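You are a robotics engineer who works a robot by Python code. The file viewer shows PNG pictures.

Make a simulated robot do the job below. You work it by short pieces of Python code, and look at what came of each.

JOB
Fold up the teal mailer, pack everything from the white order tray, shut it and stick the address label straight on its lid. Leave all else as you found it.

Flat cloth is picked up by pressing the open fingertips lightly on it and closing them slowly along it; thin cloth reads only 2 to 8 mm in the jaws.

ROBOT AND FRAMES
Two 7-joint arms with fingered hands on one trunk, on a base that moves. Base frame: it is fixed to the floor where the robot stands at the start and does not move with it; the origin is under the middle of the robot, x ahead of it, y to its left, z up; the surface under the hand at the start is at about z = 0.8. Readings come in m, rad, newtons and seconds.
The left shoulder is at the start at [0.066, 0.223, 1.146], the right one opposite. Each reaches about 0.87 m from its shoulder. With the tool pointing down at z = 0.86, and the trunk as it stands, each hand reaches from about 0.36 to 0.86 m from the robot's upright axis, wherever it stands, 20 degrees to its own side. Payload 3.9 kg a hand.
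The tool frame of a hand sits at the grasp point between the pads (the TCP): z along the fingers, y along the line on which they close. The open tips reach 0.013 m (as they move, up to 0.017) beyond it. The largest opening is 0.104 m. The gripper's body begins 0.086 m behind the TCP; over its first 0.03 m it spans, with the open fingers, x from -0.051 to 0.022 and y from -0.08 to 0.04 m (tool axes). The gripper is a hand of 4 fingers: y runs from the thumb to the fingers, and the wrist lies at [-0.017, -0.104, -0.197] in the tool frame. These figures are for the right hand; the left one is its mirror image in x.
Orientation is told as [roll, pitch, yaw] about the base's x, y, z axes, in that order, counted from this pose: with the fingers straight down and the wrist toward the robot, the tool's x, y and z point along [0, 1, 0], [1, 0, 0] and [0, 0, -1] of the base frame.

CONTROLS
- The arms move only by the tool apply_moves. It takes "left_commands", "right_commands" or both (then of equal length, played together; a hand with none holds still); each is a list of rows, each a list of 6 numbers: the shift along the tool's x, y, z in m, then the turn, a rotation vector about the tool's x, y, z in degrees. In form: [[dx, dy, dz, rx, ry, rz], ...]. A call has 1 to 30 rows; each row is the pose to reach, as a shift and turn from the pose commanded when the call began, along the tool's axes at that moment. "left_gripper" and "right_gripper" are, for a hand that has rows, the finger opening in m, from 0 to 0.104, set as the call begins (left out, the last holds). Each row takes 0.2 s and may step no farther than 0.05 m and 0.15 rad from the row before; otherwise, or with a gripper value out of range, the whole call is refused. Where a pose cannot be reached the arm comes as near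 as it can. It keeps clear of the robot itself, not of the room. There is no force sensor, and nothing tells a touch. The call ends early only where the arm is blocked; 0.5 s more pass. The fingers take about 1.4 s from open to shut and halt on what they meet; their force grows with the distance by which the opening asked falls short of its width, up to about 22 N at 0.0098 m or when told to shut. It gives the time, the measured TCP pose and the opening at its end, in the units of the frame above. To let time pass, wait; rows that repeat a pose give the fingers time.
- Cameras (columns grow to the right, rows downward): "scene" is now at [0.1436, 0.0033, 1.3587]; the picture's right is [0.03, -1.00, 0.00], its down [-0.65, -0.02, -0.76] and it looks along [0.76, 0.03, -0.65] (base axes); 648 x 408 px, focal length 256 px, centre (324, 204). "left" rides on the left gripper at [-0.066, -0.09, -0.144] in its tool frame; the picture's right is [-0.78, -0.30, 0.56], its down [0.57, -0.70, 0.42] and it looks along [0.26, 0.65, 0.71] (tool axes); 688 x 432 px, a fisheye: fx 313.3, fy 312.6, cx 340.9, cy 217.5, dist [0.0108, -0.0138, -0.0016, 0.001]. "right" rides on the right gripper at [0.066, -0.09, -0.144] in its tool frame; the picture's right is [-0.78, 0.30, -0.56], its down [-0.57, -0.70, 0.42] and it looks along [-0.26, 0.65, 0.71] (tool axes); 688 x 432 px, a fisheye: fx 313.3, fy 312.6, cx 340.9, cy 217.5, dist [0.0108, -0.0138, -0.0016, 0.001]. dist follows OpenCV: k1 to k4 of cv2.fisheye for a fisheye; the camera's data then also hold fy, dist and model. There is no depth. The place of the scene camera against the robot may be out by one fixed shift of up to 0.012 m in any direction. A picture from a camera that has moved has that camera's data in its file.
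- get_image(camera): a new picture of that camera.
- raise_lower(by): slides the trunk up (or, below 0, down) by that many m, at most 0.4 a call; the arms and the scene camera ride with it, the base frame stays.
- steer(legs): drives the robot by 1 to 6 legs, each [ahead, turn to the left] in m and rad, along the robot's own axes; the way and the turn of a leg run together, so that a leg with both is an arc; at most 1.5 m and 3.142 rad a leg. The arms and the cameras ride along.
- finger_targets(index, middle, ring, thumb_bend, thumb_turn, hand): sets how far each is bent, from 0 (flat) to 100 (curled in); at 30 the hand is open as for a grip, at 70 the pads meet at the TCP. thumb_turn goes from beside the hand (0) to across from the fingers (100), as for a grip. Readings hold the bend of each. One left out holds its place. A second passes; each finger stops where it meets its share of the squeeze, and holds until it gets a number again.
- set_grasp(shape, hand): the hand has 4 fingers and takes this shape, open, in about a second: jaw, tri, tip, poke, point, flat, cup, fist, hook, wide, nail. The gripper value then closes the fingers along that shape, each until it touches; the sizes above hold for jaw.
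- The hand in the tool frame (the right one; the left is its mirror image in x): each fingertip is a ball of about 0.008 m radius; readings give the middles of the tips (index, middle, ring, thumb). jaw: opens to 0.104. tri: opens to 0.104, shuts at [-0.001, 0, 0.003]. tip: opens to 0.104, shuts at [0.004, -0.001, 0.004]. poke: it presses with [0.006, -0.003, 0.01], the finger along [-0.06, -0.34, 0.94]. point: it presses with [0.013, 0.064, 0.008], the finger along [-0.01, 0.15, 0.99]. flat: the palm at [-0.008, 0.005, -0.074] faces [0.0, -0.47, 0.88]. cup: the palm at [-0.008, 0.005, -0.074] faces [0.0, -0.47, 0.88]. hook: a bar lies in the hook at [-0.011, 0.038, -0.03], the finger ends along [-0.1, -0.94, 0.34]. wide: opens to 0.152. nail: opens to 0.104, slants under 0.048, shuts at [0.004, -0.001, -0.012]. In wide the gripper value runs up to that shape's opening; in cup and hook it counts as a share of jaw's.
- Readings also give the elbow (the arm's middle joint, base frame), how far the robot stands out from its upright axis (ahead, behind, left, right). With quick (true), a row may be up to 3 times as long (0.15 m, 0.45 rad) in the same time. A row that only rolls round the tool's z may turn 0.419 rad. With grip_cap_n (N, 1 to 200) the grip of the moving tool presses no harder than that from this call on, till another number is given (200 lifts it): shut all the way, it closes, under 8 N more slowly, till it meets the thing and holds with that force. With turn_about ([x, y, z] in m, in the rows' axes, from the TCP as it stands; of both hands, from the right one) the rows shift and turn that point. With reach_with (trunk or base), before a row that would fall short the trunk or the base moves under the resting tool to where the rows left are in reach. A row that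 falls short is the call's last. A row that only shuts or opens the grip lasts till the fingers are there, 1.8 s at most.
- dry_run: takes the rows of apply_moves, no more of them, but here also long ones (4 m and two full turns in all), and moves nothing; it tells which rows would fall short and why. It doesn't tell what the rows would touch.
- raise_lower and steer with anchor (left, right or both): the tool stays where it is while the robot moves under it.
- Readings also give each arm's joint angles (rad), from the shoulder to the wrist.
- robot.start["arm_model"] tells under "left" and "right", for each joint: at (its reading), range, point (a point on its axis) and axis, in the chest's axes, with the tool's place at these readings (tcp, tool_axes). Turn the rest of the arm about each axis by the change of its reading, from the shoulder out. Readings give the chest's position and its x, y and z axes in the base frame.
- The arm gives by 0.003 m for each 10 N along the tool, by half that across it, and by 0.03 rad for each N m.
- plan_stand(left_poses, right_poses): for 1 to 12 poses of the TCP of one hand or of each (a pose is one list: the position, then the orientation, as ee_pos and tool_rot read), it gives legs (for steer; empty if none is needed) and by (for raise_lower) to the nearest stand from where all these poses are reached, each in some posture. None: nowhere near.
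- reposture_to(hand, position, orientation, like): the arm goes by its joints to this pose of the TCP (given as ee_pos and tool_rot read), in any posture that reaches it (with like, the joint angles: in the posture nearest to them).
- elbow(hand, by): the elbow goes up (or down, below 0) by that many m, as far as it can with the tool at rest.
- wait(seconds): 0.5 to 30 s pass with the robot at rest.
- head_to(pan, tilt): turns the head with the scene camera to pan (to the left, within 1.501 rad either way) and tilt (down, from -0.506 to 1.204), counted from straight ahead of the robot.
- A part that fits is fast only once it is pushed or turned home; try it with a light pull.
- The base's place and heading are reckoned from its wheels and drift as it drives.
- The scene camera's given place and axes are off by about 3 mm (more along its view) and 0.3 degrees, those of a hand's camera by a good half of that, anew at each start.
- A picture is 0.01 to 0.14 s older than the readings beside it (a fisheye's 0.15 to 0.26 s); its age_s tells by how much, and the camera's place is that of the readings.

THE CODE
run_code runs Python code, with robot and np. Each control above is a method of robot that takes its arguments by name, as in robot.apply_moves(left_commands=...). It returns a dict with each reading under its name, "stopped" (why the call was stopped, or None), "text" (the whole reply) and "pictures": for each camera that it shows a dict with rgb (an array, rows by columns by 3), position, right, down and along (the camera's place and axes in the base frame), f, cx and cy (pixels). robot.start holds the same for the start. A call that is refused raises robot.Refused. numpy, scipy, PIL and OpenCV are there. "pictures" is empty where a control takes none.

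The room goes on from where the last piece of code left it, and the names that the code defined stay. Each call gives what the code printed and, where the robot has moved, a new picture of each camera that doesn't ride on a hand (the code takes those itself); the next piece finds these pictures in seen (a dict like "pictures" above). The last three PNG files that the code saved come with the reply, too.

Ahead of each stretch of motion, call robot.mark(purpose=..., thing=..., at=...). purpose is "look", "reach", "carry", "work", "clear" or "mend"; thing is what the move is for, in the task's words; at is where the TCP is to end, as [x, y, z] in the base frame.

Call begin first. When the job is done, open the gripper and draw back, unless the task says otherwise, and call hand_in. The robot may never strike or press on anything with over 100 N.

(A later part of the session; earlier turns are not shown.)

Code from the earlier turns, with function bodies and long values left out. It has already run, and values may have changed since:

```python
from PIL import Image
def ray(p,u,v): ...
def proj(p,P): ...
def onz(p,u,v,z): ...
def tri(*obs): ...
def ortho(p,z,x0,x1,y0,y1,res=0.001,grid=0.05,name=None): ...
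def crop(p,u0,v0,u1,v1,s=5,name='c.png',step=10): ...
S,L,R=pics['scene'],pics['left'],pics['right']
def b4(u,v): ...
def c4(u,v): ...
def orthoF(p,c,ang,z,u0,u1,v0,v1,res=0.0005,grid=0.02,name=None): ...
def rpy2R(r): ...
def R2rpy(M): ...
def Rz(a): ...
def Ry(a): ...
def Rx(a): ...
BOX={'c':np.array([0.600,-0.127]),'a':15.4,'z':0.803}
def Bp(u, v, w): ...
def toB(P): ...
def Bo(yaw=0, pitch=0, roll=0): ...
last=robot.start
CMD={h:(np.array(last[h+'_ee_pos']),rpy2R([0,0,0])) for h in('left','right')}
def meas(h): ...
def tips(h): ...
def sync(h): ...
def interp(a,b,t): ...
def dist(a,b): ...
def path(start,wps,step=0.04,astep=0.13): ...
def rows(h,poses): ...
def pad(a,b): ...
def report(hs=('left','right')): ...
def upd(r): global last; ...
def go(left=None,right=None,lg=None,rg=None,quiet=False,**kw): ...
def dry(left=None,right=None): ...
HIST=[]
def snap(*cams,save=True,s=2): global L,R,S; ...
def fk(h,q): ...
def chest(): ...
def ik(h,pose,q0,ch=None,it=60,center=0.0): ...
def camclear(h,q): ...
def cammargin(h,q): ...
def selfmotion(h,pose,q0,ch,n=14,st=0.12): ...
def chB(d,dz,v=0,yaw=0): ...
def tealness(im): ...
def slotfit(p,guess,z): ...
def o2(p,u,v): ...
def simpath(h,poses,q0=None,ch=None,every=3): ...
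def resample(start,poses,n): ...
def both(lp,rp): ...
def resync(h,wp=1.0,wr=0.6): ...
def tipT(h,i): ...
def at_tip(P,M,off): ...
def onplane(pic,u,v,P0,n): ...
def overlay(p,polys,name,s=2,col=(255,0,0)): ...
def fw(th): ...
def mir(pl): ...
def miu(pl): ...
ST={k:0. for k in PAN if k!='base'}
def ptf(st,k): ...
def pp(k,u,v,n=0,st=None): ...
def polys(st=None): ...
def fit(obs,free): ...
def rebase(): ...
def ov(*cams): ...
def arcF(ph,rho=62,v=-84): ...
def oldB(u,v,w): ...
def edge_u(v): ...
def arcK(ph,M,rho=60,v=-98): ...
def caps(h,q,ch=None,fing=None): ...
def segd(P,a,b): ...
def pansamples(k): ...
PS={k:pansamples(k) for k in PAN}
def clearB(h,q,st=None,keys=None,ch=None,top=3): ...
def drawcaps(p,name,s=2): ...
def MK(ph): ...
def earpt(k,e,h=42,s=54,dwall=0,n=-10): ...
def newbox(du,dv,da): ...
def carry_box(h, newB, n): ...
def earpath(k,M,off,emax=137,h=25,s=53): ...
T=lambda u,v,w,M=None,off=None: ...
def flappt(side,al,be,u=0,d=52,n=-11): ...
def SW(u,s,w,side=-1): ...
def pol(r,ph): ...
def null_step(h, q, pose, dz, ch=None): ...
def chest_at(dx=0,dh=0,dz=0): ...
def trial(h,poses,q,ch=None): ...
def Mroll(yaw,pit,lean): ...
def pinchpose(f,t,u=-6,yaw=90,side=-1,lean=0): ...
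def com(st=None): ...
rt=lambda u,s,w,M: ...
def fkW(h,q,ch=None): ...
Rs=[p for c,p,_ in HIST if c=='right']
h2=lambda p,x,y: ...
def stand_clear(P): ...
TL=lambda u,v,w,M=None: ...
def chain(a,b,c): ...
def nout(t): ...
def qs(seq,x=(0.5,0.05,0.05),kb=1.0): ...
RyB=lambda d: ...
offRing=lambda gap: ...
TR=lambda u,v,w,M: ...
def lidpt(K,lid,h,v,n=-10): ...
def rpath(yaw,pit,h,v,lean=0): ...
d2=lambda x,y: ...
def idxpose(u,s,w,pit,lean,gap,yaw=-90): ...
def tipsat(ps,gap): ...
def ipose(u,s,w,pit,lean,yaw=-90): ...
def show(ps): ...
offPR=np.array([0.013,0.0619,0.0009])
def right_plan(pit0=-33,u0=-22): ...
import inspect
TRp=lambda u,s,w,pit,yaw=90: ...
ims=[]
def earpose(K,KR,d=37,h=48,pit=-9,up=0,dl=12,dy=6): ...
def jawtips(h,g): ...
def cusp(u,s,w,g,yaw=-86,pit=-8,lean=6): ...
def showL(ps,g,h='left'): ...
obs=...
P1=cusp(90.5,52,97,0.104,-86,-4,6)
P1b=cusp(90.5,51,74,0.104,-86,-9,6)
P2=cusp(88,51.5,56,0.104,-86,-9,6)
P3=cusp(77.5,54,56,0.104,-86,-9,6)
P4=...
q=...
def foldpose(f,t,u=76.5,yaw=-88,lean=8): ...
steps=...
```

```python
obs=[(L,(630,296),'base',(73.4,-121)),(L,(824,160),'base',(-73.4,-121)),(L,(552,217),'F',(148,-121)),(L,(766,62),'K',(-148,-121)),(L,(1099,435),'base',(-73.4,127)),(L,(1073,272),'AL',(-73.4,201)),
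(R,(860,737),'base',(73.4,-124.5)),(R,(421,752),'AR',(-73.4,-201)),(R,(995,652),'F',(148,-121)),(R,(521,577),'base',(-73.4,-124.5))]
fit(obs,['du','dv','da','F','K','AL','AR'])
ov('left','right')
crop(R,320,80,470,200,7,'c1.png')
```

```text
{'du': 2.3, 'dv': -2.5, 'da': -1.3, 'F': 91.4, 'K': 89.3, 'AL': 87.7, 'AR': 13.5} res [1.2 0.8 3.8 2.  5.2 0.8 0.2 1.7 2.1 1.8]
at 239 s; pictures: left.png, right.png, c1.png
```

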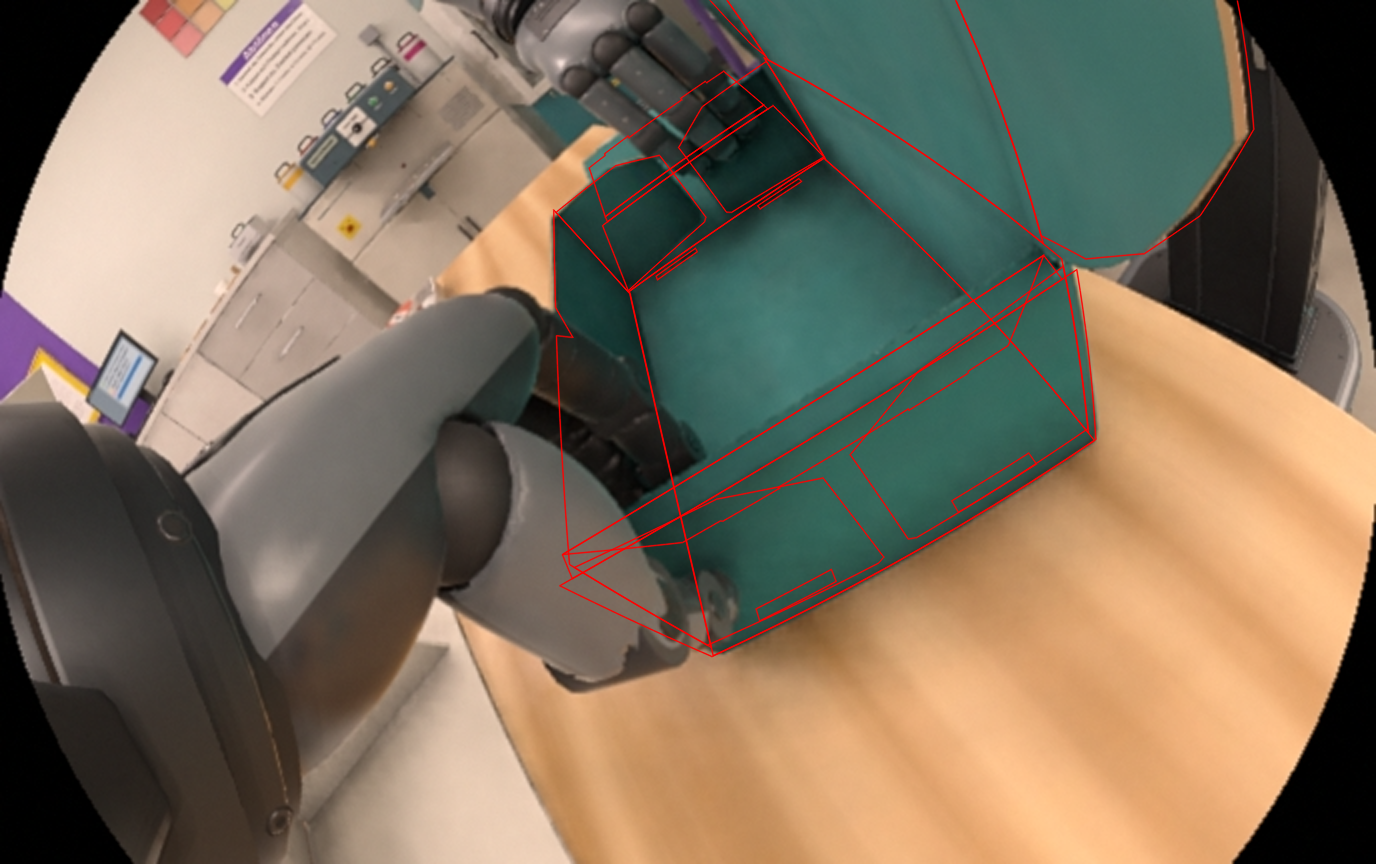

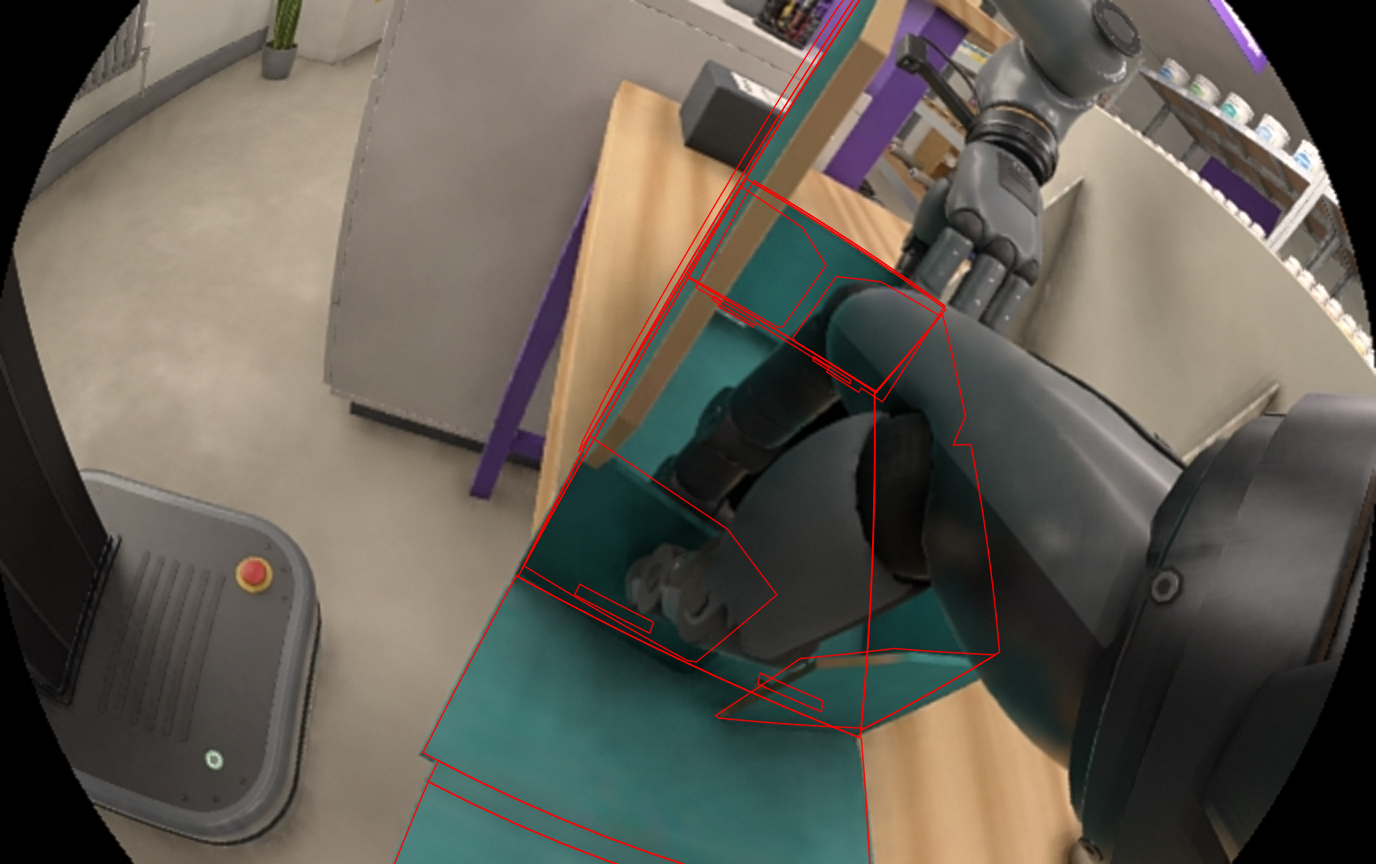

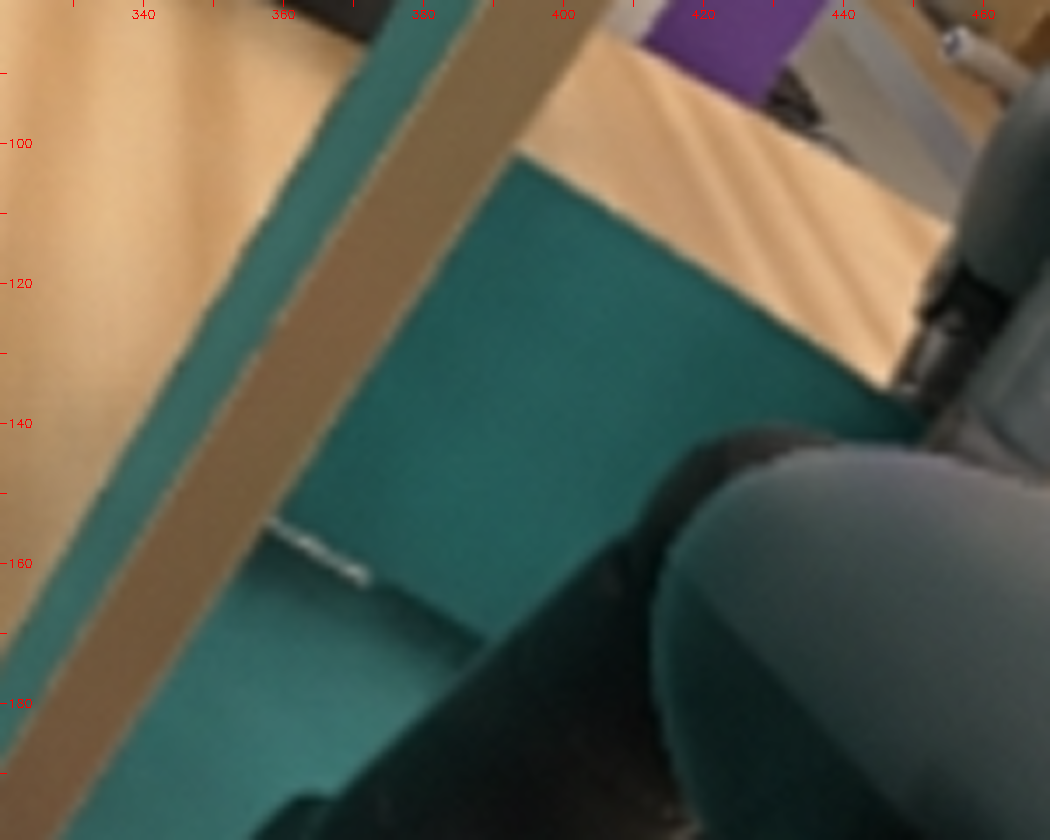

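```python
rebase()
r=robot.get_image(camera='left'); print([k for k in r][:12])
if 'left_fingertips' in r: upd(r)
report(); print(last['left_fingertips'], last['time'])
```

```text
{'c': array([ 0.58239311, -0.16489573]), 'a': -6.608164507118303, 'z': 0.8035}
['stopped', 'text', 'taken', 'pictures']
left tcpB [ 48.6 120.3  47.6] errB [-0.1  2.1  0.6] aerr [ 0.  -0.2  0.2] gap 0.0273 jaw bend [65.0, 61.0, 56.0, 63.0, 100.0]
   tipsB [[41.9, 103.2, 48.4], [60.3, 99.3, 47.9], [81.3, 97.1, 48.3], [46.9, 128.1, 47.8]] q [1.021, 0.576, -1.196, 1.038, 2.061, -1.166, -1.52]
right tcpB [ -36.3 -124.7   50.8] errB [-1.5 -0.9 -0.1] aerr [-0.   0.1  0.2] gap 0.0002 jaw bend [71.0, 71.0, 71.0, 69.0, 100.0]
   tipsB [[-44.1, -119.4, 49.7], [-25.9, -120.9, 46.2], [-8.0, -122.9, 45.3], [-36.8, -133.1, 47.5]] q [0.944, 1.281, -1.848, 1.871, -0.208, 0.284, 1.269]
[[-0.0078, 0.0166, 0.0014], [0.0104, 0.0216, 0.0019], [0.0312, 0.0252, 0.0013], [-0.0012, -0.0078, -0.0011]] 238.4
at 239 s; pictures: none, as the robot has not moved
```

```python
pz=lambda w,v=121.5: (Bp(51,v,w),Mroll(-90,-6,1))
robot.mark(purpose='work',thing='teal mailer: press the left inner wall out and down',at=list(map(float,pz(34)[0])))
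r=go(left=[pz(48)],lg=0.0,quiet=True); r=go(left=[pz(48)]*2)
print([l for l in r['text'].split('\n') if not any(l.startswith(k) for k in last)])
snap('left','right'); La,Ra=L,R
r=go(left=[pz(44),pz(39),pz(34)])
print([l for l in r['text'].split('\n') if not any(l.startswith(k) for k in last)], [k for k in r])
snap('left','right')
crop(Ra,330,90,420,190,8,'c1.png'); crop(R,330,90,420,190,8,'c2.png')
a=np.hstack([np.array(Image.open('c1.png')),np.array(Image.open('c2.png'))]); Image.fromarray(a).save('c1.png')
crop(La,460,80,560,180,7,'c2.png'); b1=np.array(Image.open('c2.png')); crop(L,460,60,560,160,7,'c2.png'); b2=np.array(Image.open('c2.png')); Image.fromarray(np.hstack([b1,b2])).save('c2.png')
snap('left')
```

```text
left tcpB [ 49.7 122.8  47.1] errB [-1.3  1.3 -0.9] aerr [0.1 0.1 0.2] gap 0.0142 jaw bend [66.0, 65.0, 63.0, 66.0, 100.0]
   tipsB [[42.0, 108.4, 45.6], [60.3, 108.0, 46.0], [80.8, 106.6, 47.5], [49.9, 128.4, 45.6]] q [1.035, 0.546, -1.194, 0.993, 2.047, -1.21, -1.578]
[]
left tcpB [ 50.2 122.7  44. ] errB [-0.8  1.2 10. ] aerr [-0.2 -0.2  0.1] gap 0.0142 jaw bend [66.0, 66.0, 64.0, 76.0, 100.0]
   tipsB [[42.5, 108.2, 42.5], [60.8, 107.8, 43.0], [81.7, 107.7, 45.0], [49.4, 127.6, 43.4]] q [1.03, 0.52, -1.182, 0.946, 2.042, -1.22, -1.604]
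[] ['stopped', 'text', 'time', 'left_ee_pos', 'left_tool_rot', 'left_finger_gap', 'left_shape', 'left_bend', 'left_fingertips', 'left_joint angles', 'left_elbow', 'right_ee_pos', 'right_tool_rot', 'right_finger_gap', 'right_shape', 'right_bend', 'right_fingertips', 'right_joint angles', 'right_elbow', "left joints allow a turn about the tool's z of", 'trunk travel left (down, up)', 'robot x, y, heading', 'stands out', 'chest position', 'chest axes', 'head pan, tilt', 'pictures']
at 242 s; pictures: scene, c1.png, c2.png, left.png
```

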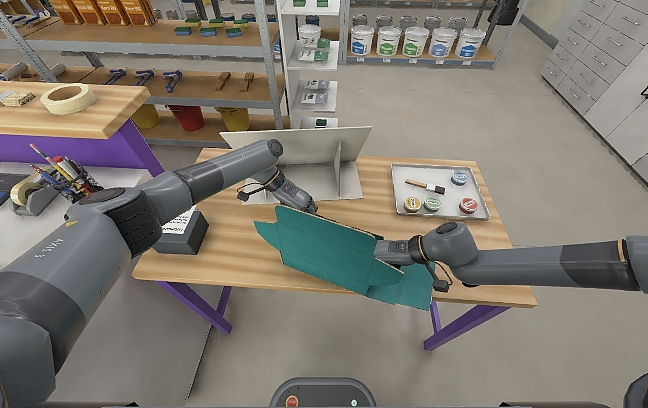

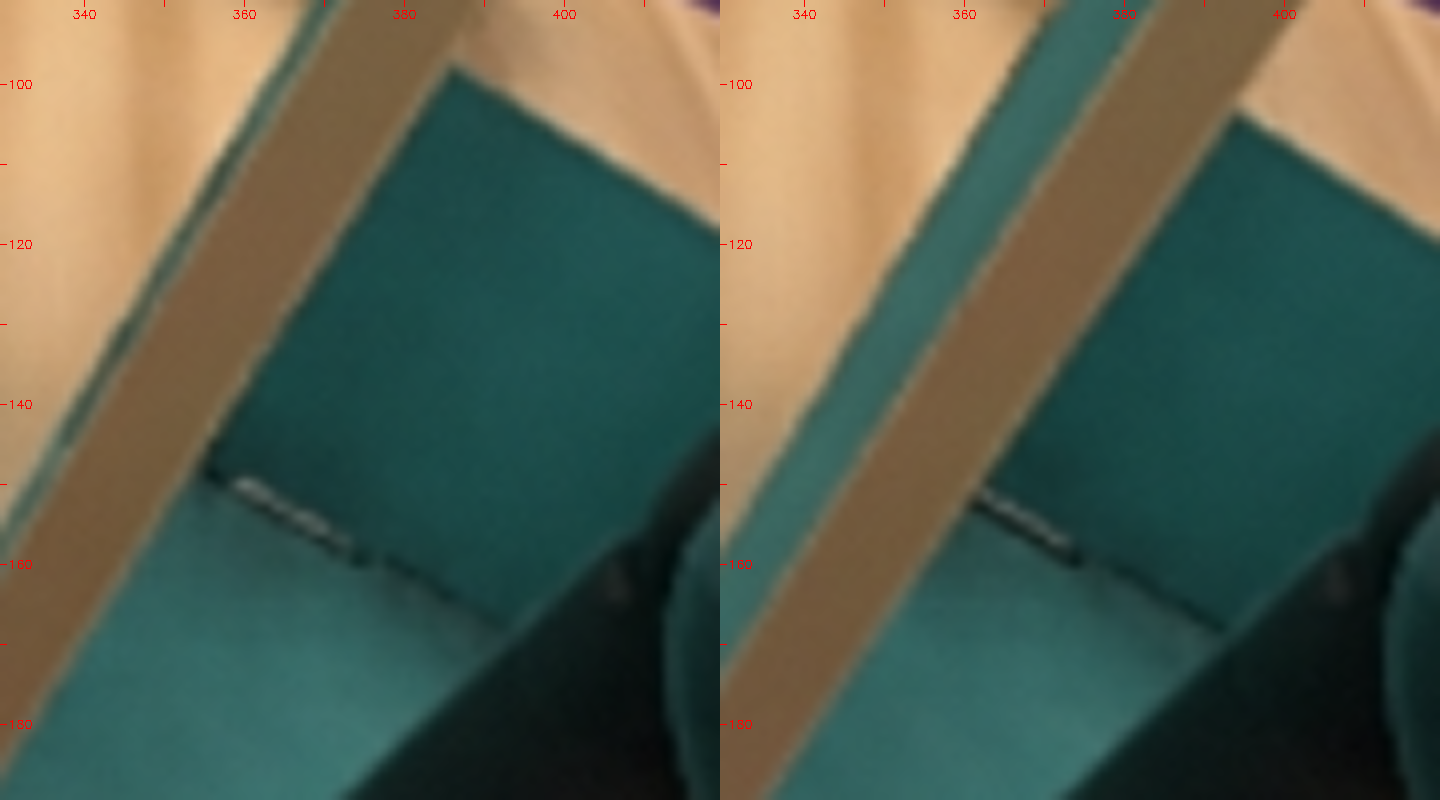

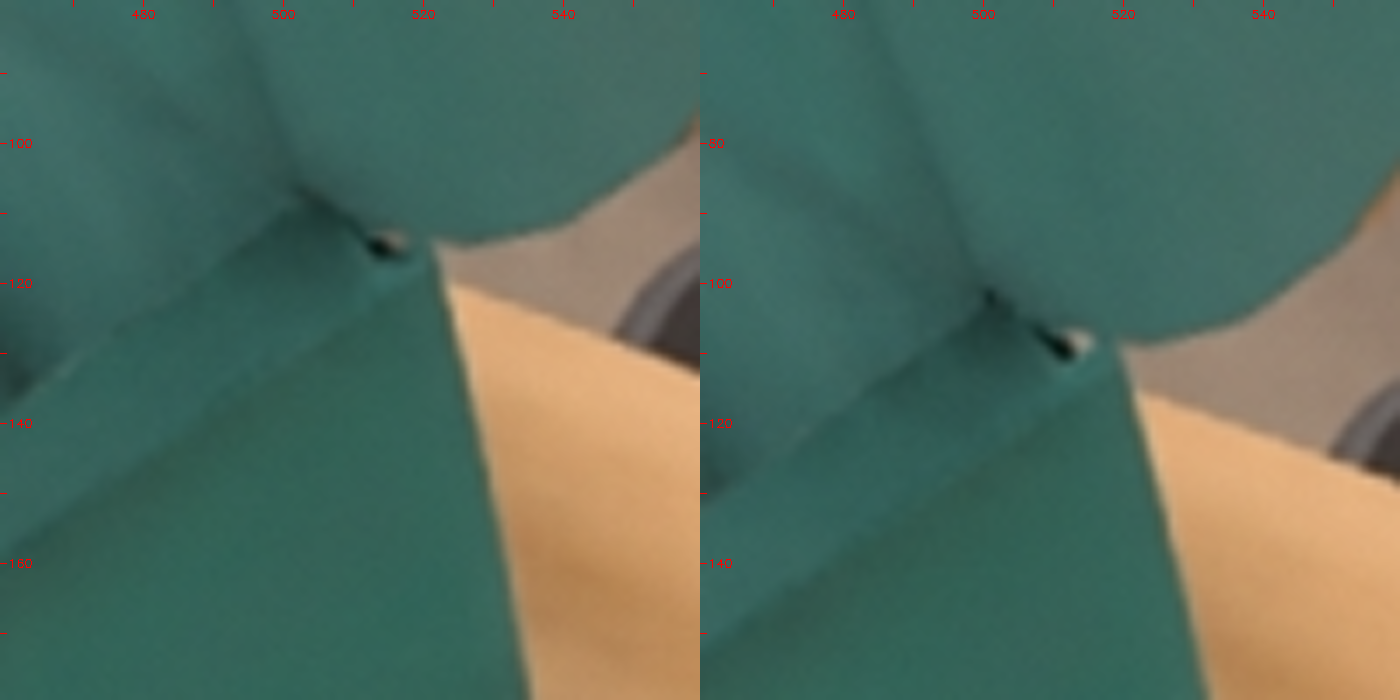

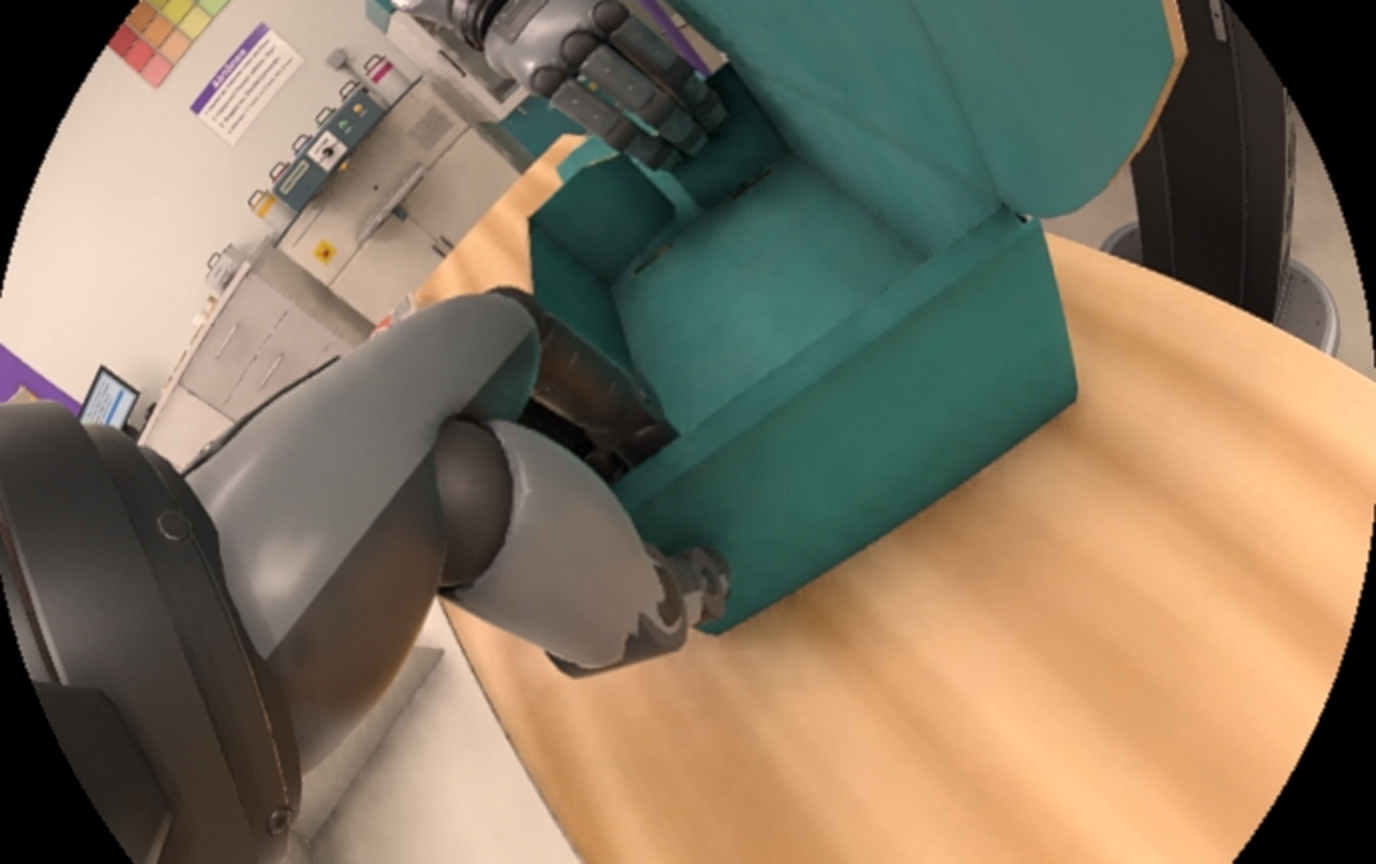

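```python
obs=[(L,(612,285),'base',(73.4,-121)),(L,(788,151),'base',(-73.4,-121)),(L,(529,217),'F',(148,-121)),(L,(726,63),'K',(-148,-121)),(L,(1076,401),'base',(-73.4,127)),(L,(717,634),'base',(73.4,127)),(L,(1041,222),'AL',(-73.4,201))]
fit(obs,['du','dv','da','F','K','AL']); rebase(); report(['left'])
def onplane(p,x,y,n,d):  # box-frame plane n.P=d
    o=toB(p['position']); e=toB(np.array(p['position'])+np.array(ray(p,x,y))*0.1)-o
    n=np.array(n,float); return o+e*(d-n@o)/(n@e)
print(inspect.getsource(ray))
print('cam',toB(R['position']))
for nm,x,y in (('top',400,106.5),('top',415,115),('strip up',368,153.5),('strip low',368,156),('dark low',368,157.3),('C bottom',385,164)):
    print(nm,onplane(R,x,y,(0,1,0),116).round(1),onplane(R,x,y,(0,0,1),0).round(1))
Rs=[p for c,p,_ in HIST if c=='right']
ims=[]
for p in (Rs[-6],Rs[-5],Rs[-3],Rs[-1]):
    a=p['rgb'][135:180,340:400].astype(float); a=np.clip((a/110)**0.7*255,0,255).astype(np.uint8)
    ims.append(np.array(Image.fromarray(a).resize((720,540),Image.BICUBIC)))
Image.fromarray(np.vstack([np.hstack(ims[:2]),np.hstack(ims[2:])])).save('c1.png')
ST.update(BL=70,CL=110); ov('left','right')
```

```text
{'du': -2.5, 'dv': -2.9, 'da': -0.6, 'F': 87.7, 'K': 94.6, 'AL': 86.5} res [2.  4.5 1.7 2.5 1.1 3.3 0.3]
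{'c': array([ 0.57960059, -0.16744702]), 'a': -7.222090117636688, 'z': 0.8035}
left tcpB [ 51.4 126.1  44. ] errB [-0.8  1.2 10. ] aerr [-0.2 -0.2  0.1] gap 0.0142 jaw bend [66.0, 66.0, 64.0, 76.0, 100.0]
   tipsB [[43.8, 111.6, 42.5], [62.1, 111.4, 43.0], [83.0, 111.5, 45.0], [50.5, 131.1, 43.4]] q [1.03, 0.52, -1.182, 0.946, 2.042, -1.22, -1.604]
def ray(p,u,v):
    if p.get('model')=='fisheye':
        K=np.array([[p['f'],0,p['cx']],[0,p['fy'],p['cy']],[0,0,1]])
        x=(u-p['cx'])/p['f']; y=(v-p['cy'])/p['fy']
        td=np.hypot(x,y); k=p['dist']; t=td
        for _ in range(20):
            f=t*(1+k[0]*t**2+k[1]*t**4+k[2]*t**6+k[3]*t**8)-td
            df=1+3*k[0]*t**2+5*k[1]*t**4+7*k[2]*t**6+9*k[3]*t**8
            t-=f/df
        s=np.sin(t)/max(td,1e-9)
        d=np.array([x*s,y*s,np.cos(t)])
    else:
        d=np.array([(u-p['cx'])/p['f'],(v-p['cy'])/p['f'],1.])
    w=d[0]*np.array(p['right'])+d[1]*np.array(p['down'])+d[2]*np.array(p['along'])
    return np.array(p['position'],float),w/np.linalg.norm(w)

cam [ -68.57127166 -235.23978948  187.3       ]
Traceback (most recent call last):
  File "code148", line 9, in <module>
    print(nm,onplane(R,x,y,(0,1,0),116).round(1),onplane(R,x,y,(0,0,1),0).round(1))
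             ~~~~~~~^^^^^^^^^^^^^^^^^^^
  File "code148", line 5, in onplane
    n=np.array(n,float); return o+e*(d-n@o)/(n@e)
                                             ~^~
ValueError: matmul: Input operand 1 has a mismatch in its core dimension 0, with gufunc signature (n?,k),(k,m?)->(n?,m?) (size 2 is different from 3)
at 242 s; pictures: none, as the robot has not moved
```

```python
def onplane(p,x,y,n,d):  # box-frame plane n.P=d
    o_,w_=ray(p,x,y); o=toB(o_); e=toB(o_+w_*0.1)-o
    n=np.array(n,float); return o+e*(d-n@o)/(n@e)
for nm,x,y in (('top',400,106.5),('top',415,115),('strip up',368,153.5),('strip low',368,156),('dark low',368,157.3),('C bottom',385,164)):
    print(nm,onplane(R,x,y,(0,1,0),116).round(1),onplane(R,x,y,(0,0,1),0).round(1))
Rs=[p for c,p,_ in HIST if c=='right']
ims=[]
for p in (Rs[-6],Rs[-5],Rs[-3],Rs[-1]):
    a=p['rgb'][135:180,340:400].astype(float); a=np.clip((a/110)**0.7*255,0,255).astype(np.uint8)
    ims.append(np.array(Image.fromarray(a).resize((720,540),Image.BICUBIC)))
Image.fromarray(np.vstack([np.hstack(ims[:2]),np.hstack(ims[2:])])).save('c1.png')
ST.update(BL=70,CL=110,K=91); ov('left','right')
```

```text
top [-36.8 116.   80.4] [-12.8 380.    0. ]
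top [-16.9 116.   81.5] [ 22.9 386.6   0. ]
strip up [-37.2 116.    5.7] [-36.2 126.9   0. ]
strip low [-35.4 116.    2.6] [-34.9 120.9   0. ]
dark low [-34.5 116.    1. ] [-34.3 117.9   0. ]
C bottom [-11.8 116.    5.5] [-10.1 126.6   0. ]
at 242 s; pictures: c1.png, left.png, right.png
```

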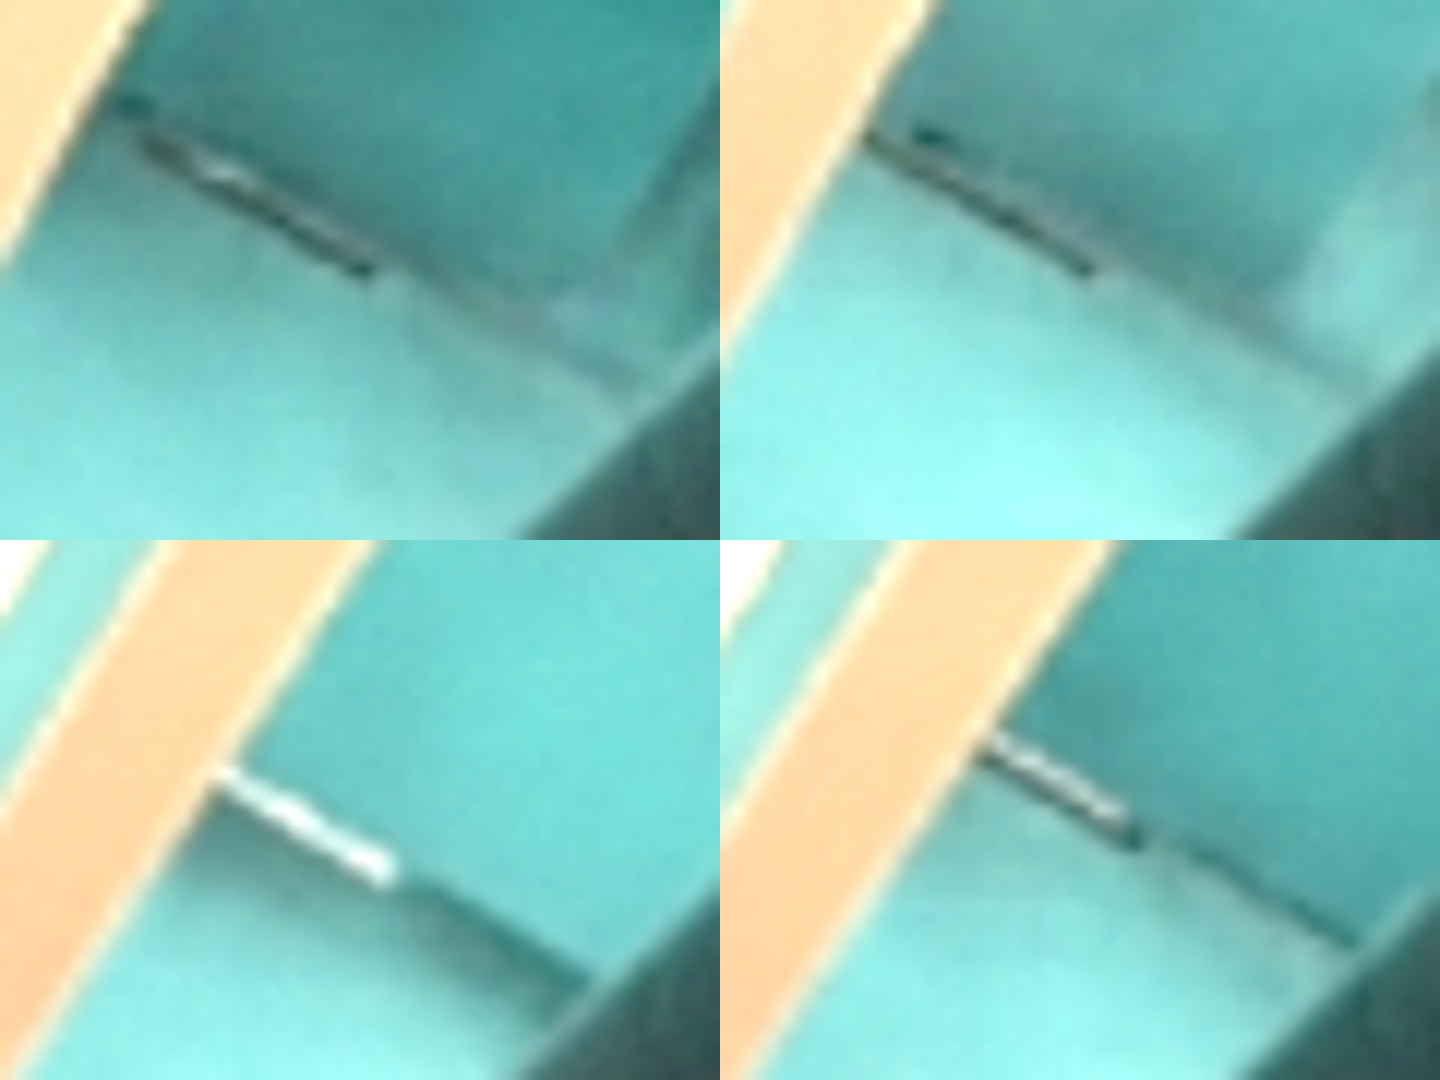

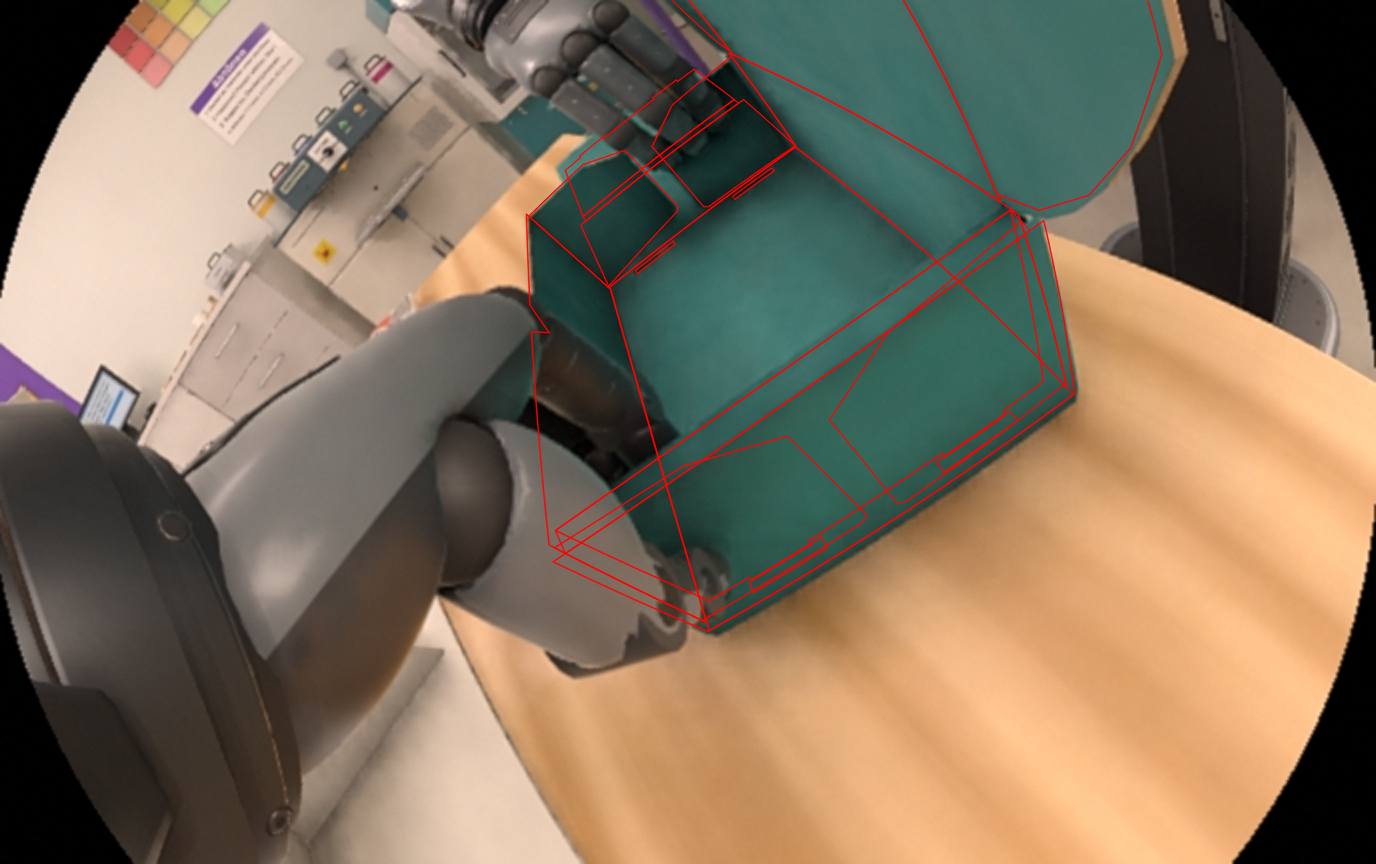

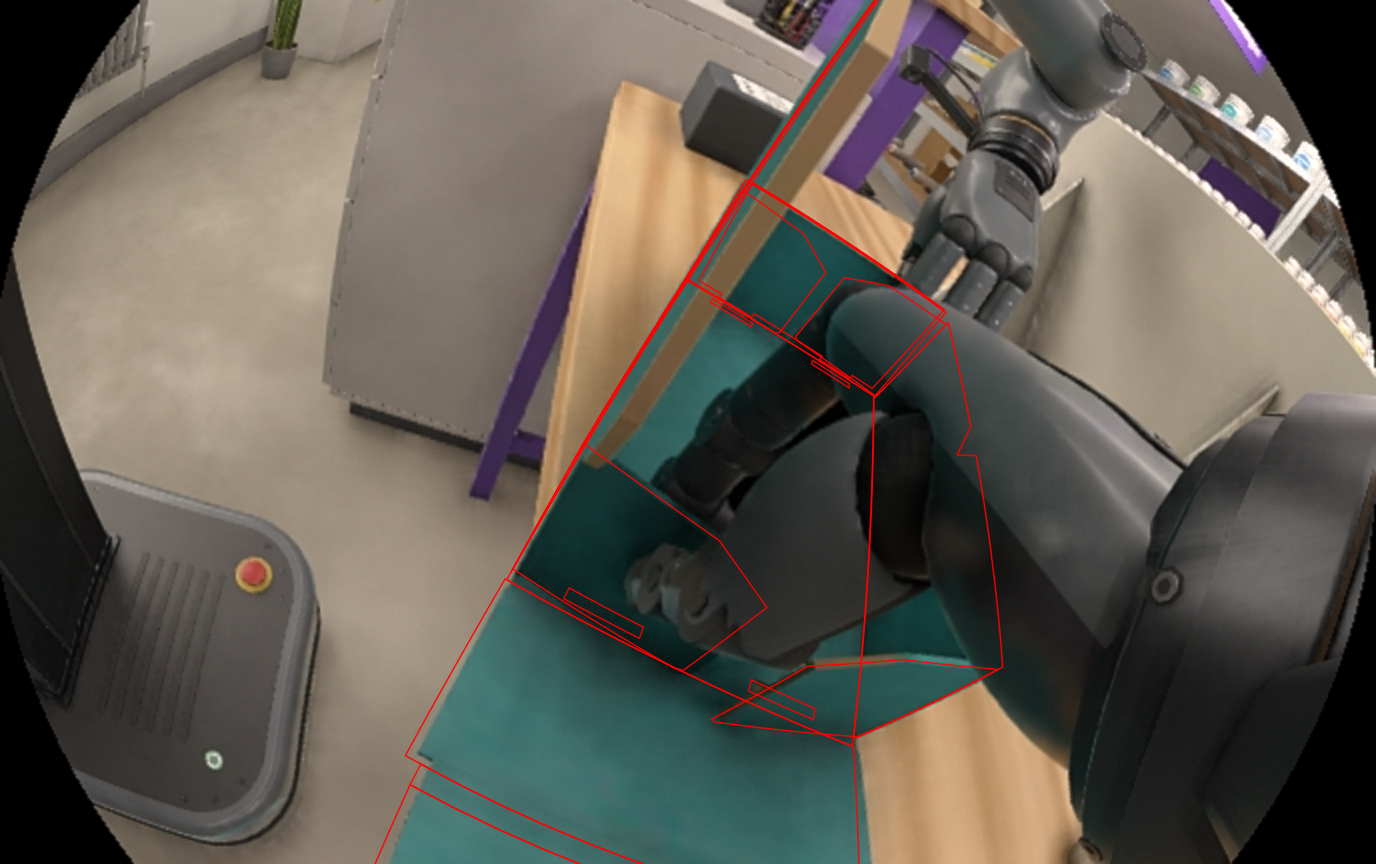

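```python
BOX['c']=Bp(2,1.5,0)[:2]
def handcaps(h,ps,shape,g=0.0):
    sg=1 if h=='right' else -1; T=lambda x,y,z: toB(ps[0]+ps[1]@np.array([x*sg,y,z])); C={}
    for n,x in (('I',0.012),('M',-0.011),('R',-0.035)):
        kn=T(x,0.028,-0.078)
        if shape=='jaw': pip=T(x,0.033+g*0.25,-0.035); tip=T(x*0.8,0.008+g/2,0.003)
        elif n=='I': pip=T(x,0.052,-0.04); tip=T(x,0.062,0.001)
        else: pip=T(x,0.012,-0.028); tip=T(x,-0.008,-0.057)
        C['p'+n]=(kn,pip,11); C['d'+n]=(pip,tip,9)
    if shape=='jaw': C['t1']=(T(0.005,-0.045,-0.1),T(0,-0.04-g*0.15,-0.045),15); C['t2']=(T(0,-0.04-g*0.15,-0.045),T(0,-0.009-g/2,0.002),9)
    else: C['t1']=(T(0.005,-0.045,-0.1),T(0.012,-0.025,-0.045),15); C['t2']=(T(0.012,-0.025,-0.045),T(0.018,0.03,-0.025),9)
    return C
def capdist(C1,C2):
    out=[]
    for n1,(a,b,r) in C1.items():
        P=a+np.linspace(0,1,9)[:,None]*(b-a)
        for n2,(c,d,r2) in C2.items(): out.append((round(float(segd(P,c,d).min()-r-r2)),n1,n2))
    return min(out)
def boxdist(C,keys,st=None):
    out=[]
    for k in keys:
        M,t=ptf(st or ST,k); P=PS[k]@M.T+t
        for n,(a,b,r) in C.items(): out.append((round(float(segd(P,a,b).min()-r)),n,k))
    return min(out)
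ST['K']=90
CL_={**caps('left',np.array(last['left_joint angles'])),**handcaps('left',meas('left'),'jaw',0.006)}
q0=np.array(last['right_joint angles'])
for u in (-48,-40):
  for yaw in (105,115,125):
    for pit in (0,-8):
      for lean in (0,8):
        ps=at_tip(Bp(u,119.5,89),Mroll(yaw,pit,lean),offPR)
        hov=(Bp(-5,-100,130),Mroll(yaw,pit,lean))
        o,q=trial('right',path(CMD['right'],[hov,ps]),q0)
        C={**caps('right',q),**handcaps('right',ps,'point')}
        print(u,yaw,pit,lean,o.min(0).round(2)[[0,2]],o[:,1].max().round(3),capdist(C,CL_),boxdist(C,['lid','T','DL','DR','F']))
```

```text
-48 105 0 0 [45.39  0.35] 0.0 (10, 'pR', 'palmI') (-11, 'cam', 'T')
-48 105 0 8 [45.77  0.43] 0.0 (5, 'pR', 'palmI') (11, 'cam', 'T')
-48 105 -8 0 [41.59  0.58] 0.0 (11, 'pR', 'pI') (-5, 'cam', 'T')
-48 105 -8 8 [42.3   0.61] 0.0 (7, 'pR', 'palmI') (13, 'cam', 'T')
-48 115 0 0 [43.23  0.42] 0.0 (1, 'pR', 'palmI') (17, 'dI', 'DL')
-48 115 0 8 [38.7   0.48] 0.0 (-4, 'pR', 'palmI') (17, 'dI', 'DL')
-48 115 -8 0 [38.01  0.6 ] 0.0 (1, 'pR', 'pI') (17, 'dI', 'DL')
-48 115 -8 8 [29.74  0.62] 0.0 (-4, 'pR', 'palmI') (17, 'dI', 'DL')
-48 125 0 0 [36.61  0.46] 0.0 (-6, 'dR', 'palmI') (17, 'dI', 'DL')
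-48 125 0 8 [25.15  0.52] 0.0 (-11, 'dR', 'palmI') (17, 'dI', 'DL')
-48 125 -8 0 [26.32  0.61] 0.0 (-6, 'dR', 'pI') (17, 'dI', 'DL')
-48 125 -8 8 [16.52  0.63] 0.0 (-11, 'dR', 'pI') (17, 'dI', 'DL')
-40 105 0 0 [45.39  0.35] 0.0 (4, 'pR', 'palmI') (-3, 'cam', 'T')
-40 105 0 8 [45.77  0.43] 0.0 (-2, 'pR', 'palmI') (19, 'cam', 'T')
-40 105 -8 0 [41.59  0.58] 0.0 (5, 'pR', 'pI') (3, 'cam', 'T')
-40 105 -8 8 [42.3   0.61] 0.0 (1, 'pR', 'palmI') (21, 'cam', 'T')
-40 115 0 0 [43.23  0.42] 0.0 (-6, 'pR', 'pI') (25, 'dI', 'DL')
-40 115 0 8 [38.7   0.48] 0.0 (-11, 'pR', 'palmI') (25, 'dI', 'DL')
-40 115 -8 0 [38.01  0.6 ] 0.0 (-6, 'pR', 'pI') (25, 'dI', 'DL')
-40 115 -8 8 [29.74  0.62] 0.0 (-10, 'pR', 'pI') (25, 'dI', 'DL')
-40 125 0 0 [36.61  0.46] 0.0 (-13, 'dR', 'palmI') (25, 'dI', 'DL')
-40 125 0 8 [25.15  0.52] 0.0 (-17, 'dR', 'pI') (25, 'dI', 'DL')
-40 125 -8 0 [26.32  0.61] 0.0 (-14, 'pR', 'palmI') (25, 'dI', 'DL')
-40 125 -8 8 [16.52  0.63] 0.0 (-19, 'pR', 'palmI') (25, 'dI', 'DL')
at 242 s; pictures: none, as the robot has not moved
```

```python
Mp=Mroll(107,4,9)
prs=lambda w,u=-50,v=119.5: at_tip(Bp(u,v,w),Mp,offPR)
up1=(CMD['right'][0]+Bp(8,0,62)-Bp(0,0,0),Mroll(96,-6,11))
pth=path(up1,[(Bp(-12,-40,122),Mp),prs(106)],step=0.04)
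o,q=trial('right',path(CMD['right'],[up1]),q0)
for ps in pth+[prs(86)]:
    o,q=trial('right',[ps],q); C={**caps('right',q),**handcaps('right',ps,'point')}
    print(toB(ps[0]).round(0),o.round(2),capdist(C,CL_),boxdist(C,['lid','T','DL','DR','F']))
robot.mark(purpose='reach',thing='teal mailer: top of the left wall',at=list(map(float,prs(106)[0])))
go(right=[CMD['right']],left=[(CMD['left'][0]+np.array([0,0,0.004]),CMD['left'][1])],rg=0.03,quiet=True)
go(right=path(CMD['right'],[up1],step=0.035),quiet=True)
upd(robot.set_grasp(shape='point',hand='right'))
go(right=pth); report(['left'])
snap('scene','left','right')
```

```text
[-21. -95. 116.] [[55.35  0.    0.48  1.88]] (138, 'dI', 'pI') (22, 'dI', 'lid')
[-16. -68. 119.] [[59.27  0.    0.44  1.8 ]] (117, 'dI', 'pI') (22, 'dI', 'lid')
[-12. -40. 122.] [[59.49  0.    0.41  1.72]] (95, 'palmR', 'palmI') (22, 'dI', 'lid')
[-14.  -5. 117.] [[61.92  0.    0.42  1.65]] (64, 'pR', 'palmI') (20, 'cam', 'T')
[-17.  30. 112.] [[63.57  0.    0.44  1.56]] (32, 'pR', 'palmI') (18, 'cam', 'T')
[-19.  64. 106.] [[64.44  0.    0.45  1.46]] (7, 'pR', 'palmI') (15, 'dI', 'DL')
[-19.  64.  86.] [[63.5   0.    0.45  1.42]] (2, 'pR', 'palmI') (16, 'cam', 'T')
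right tcpB [-22.   64.6 107.8] errB [-2.9  0.3  1.4] aerr [-0.1  0.3  0.2] gap 0.0 point bend [29.0, 100.0, 100.0, 100.0, 87.0]
   tipsB [[-53.4, 120.8, 108.1], [-2.2, 65.7, 161.4], [17.1, 69.2, 164.8], [-45.6, 89.6, 135.8]] q [1.55, 0.654, -2.117, 1.475, -0.295, 0.457, 1.808]
left tcpB [ 50.5 123.   43.6] errB [ 0.3 -0.4  5.6] aerr [-0.3 -0.1 -0.3] gap 0.0145 jaw bend [66.0, 64.0, 65.0, 67.0, 100.0]
   tipsB [[42.8, 108.5, 42.2], [61.5, 107.2, 42.1], [81.7, 108.4, 43.8], [50.6, 128.8, 42.6]] q [1.028, 0.525, -1.182, 0.962, 2.042, -1.216, -1.599]
at 247 s; pictures: scene, scene.png, left.png, right.png
```

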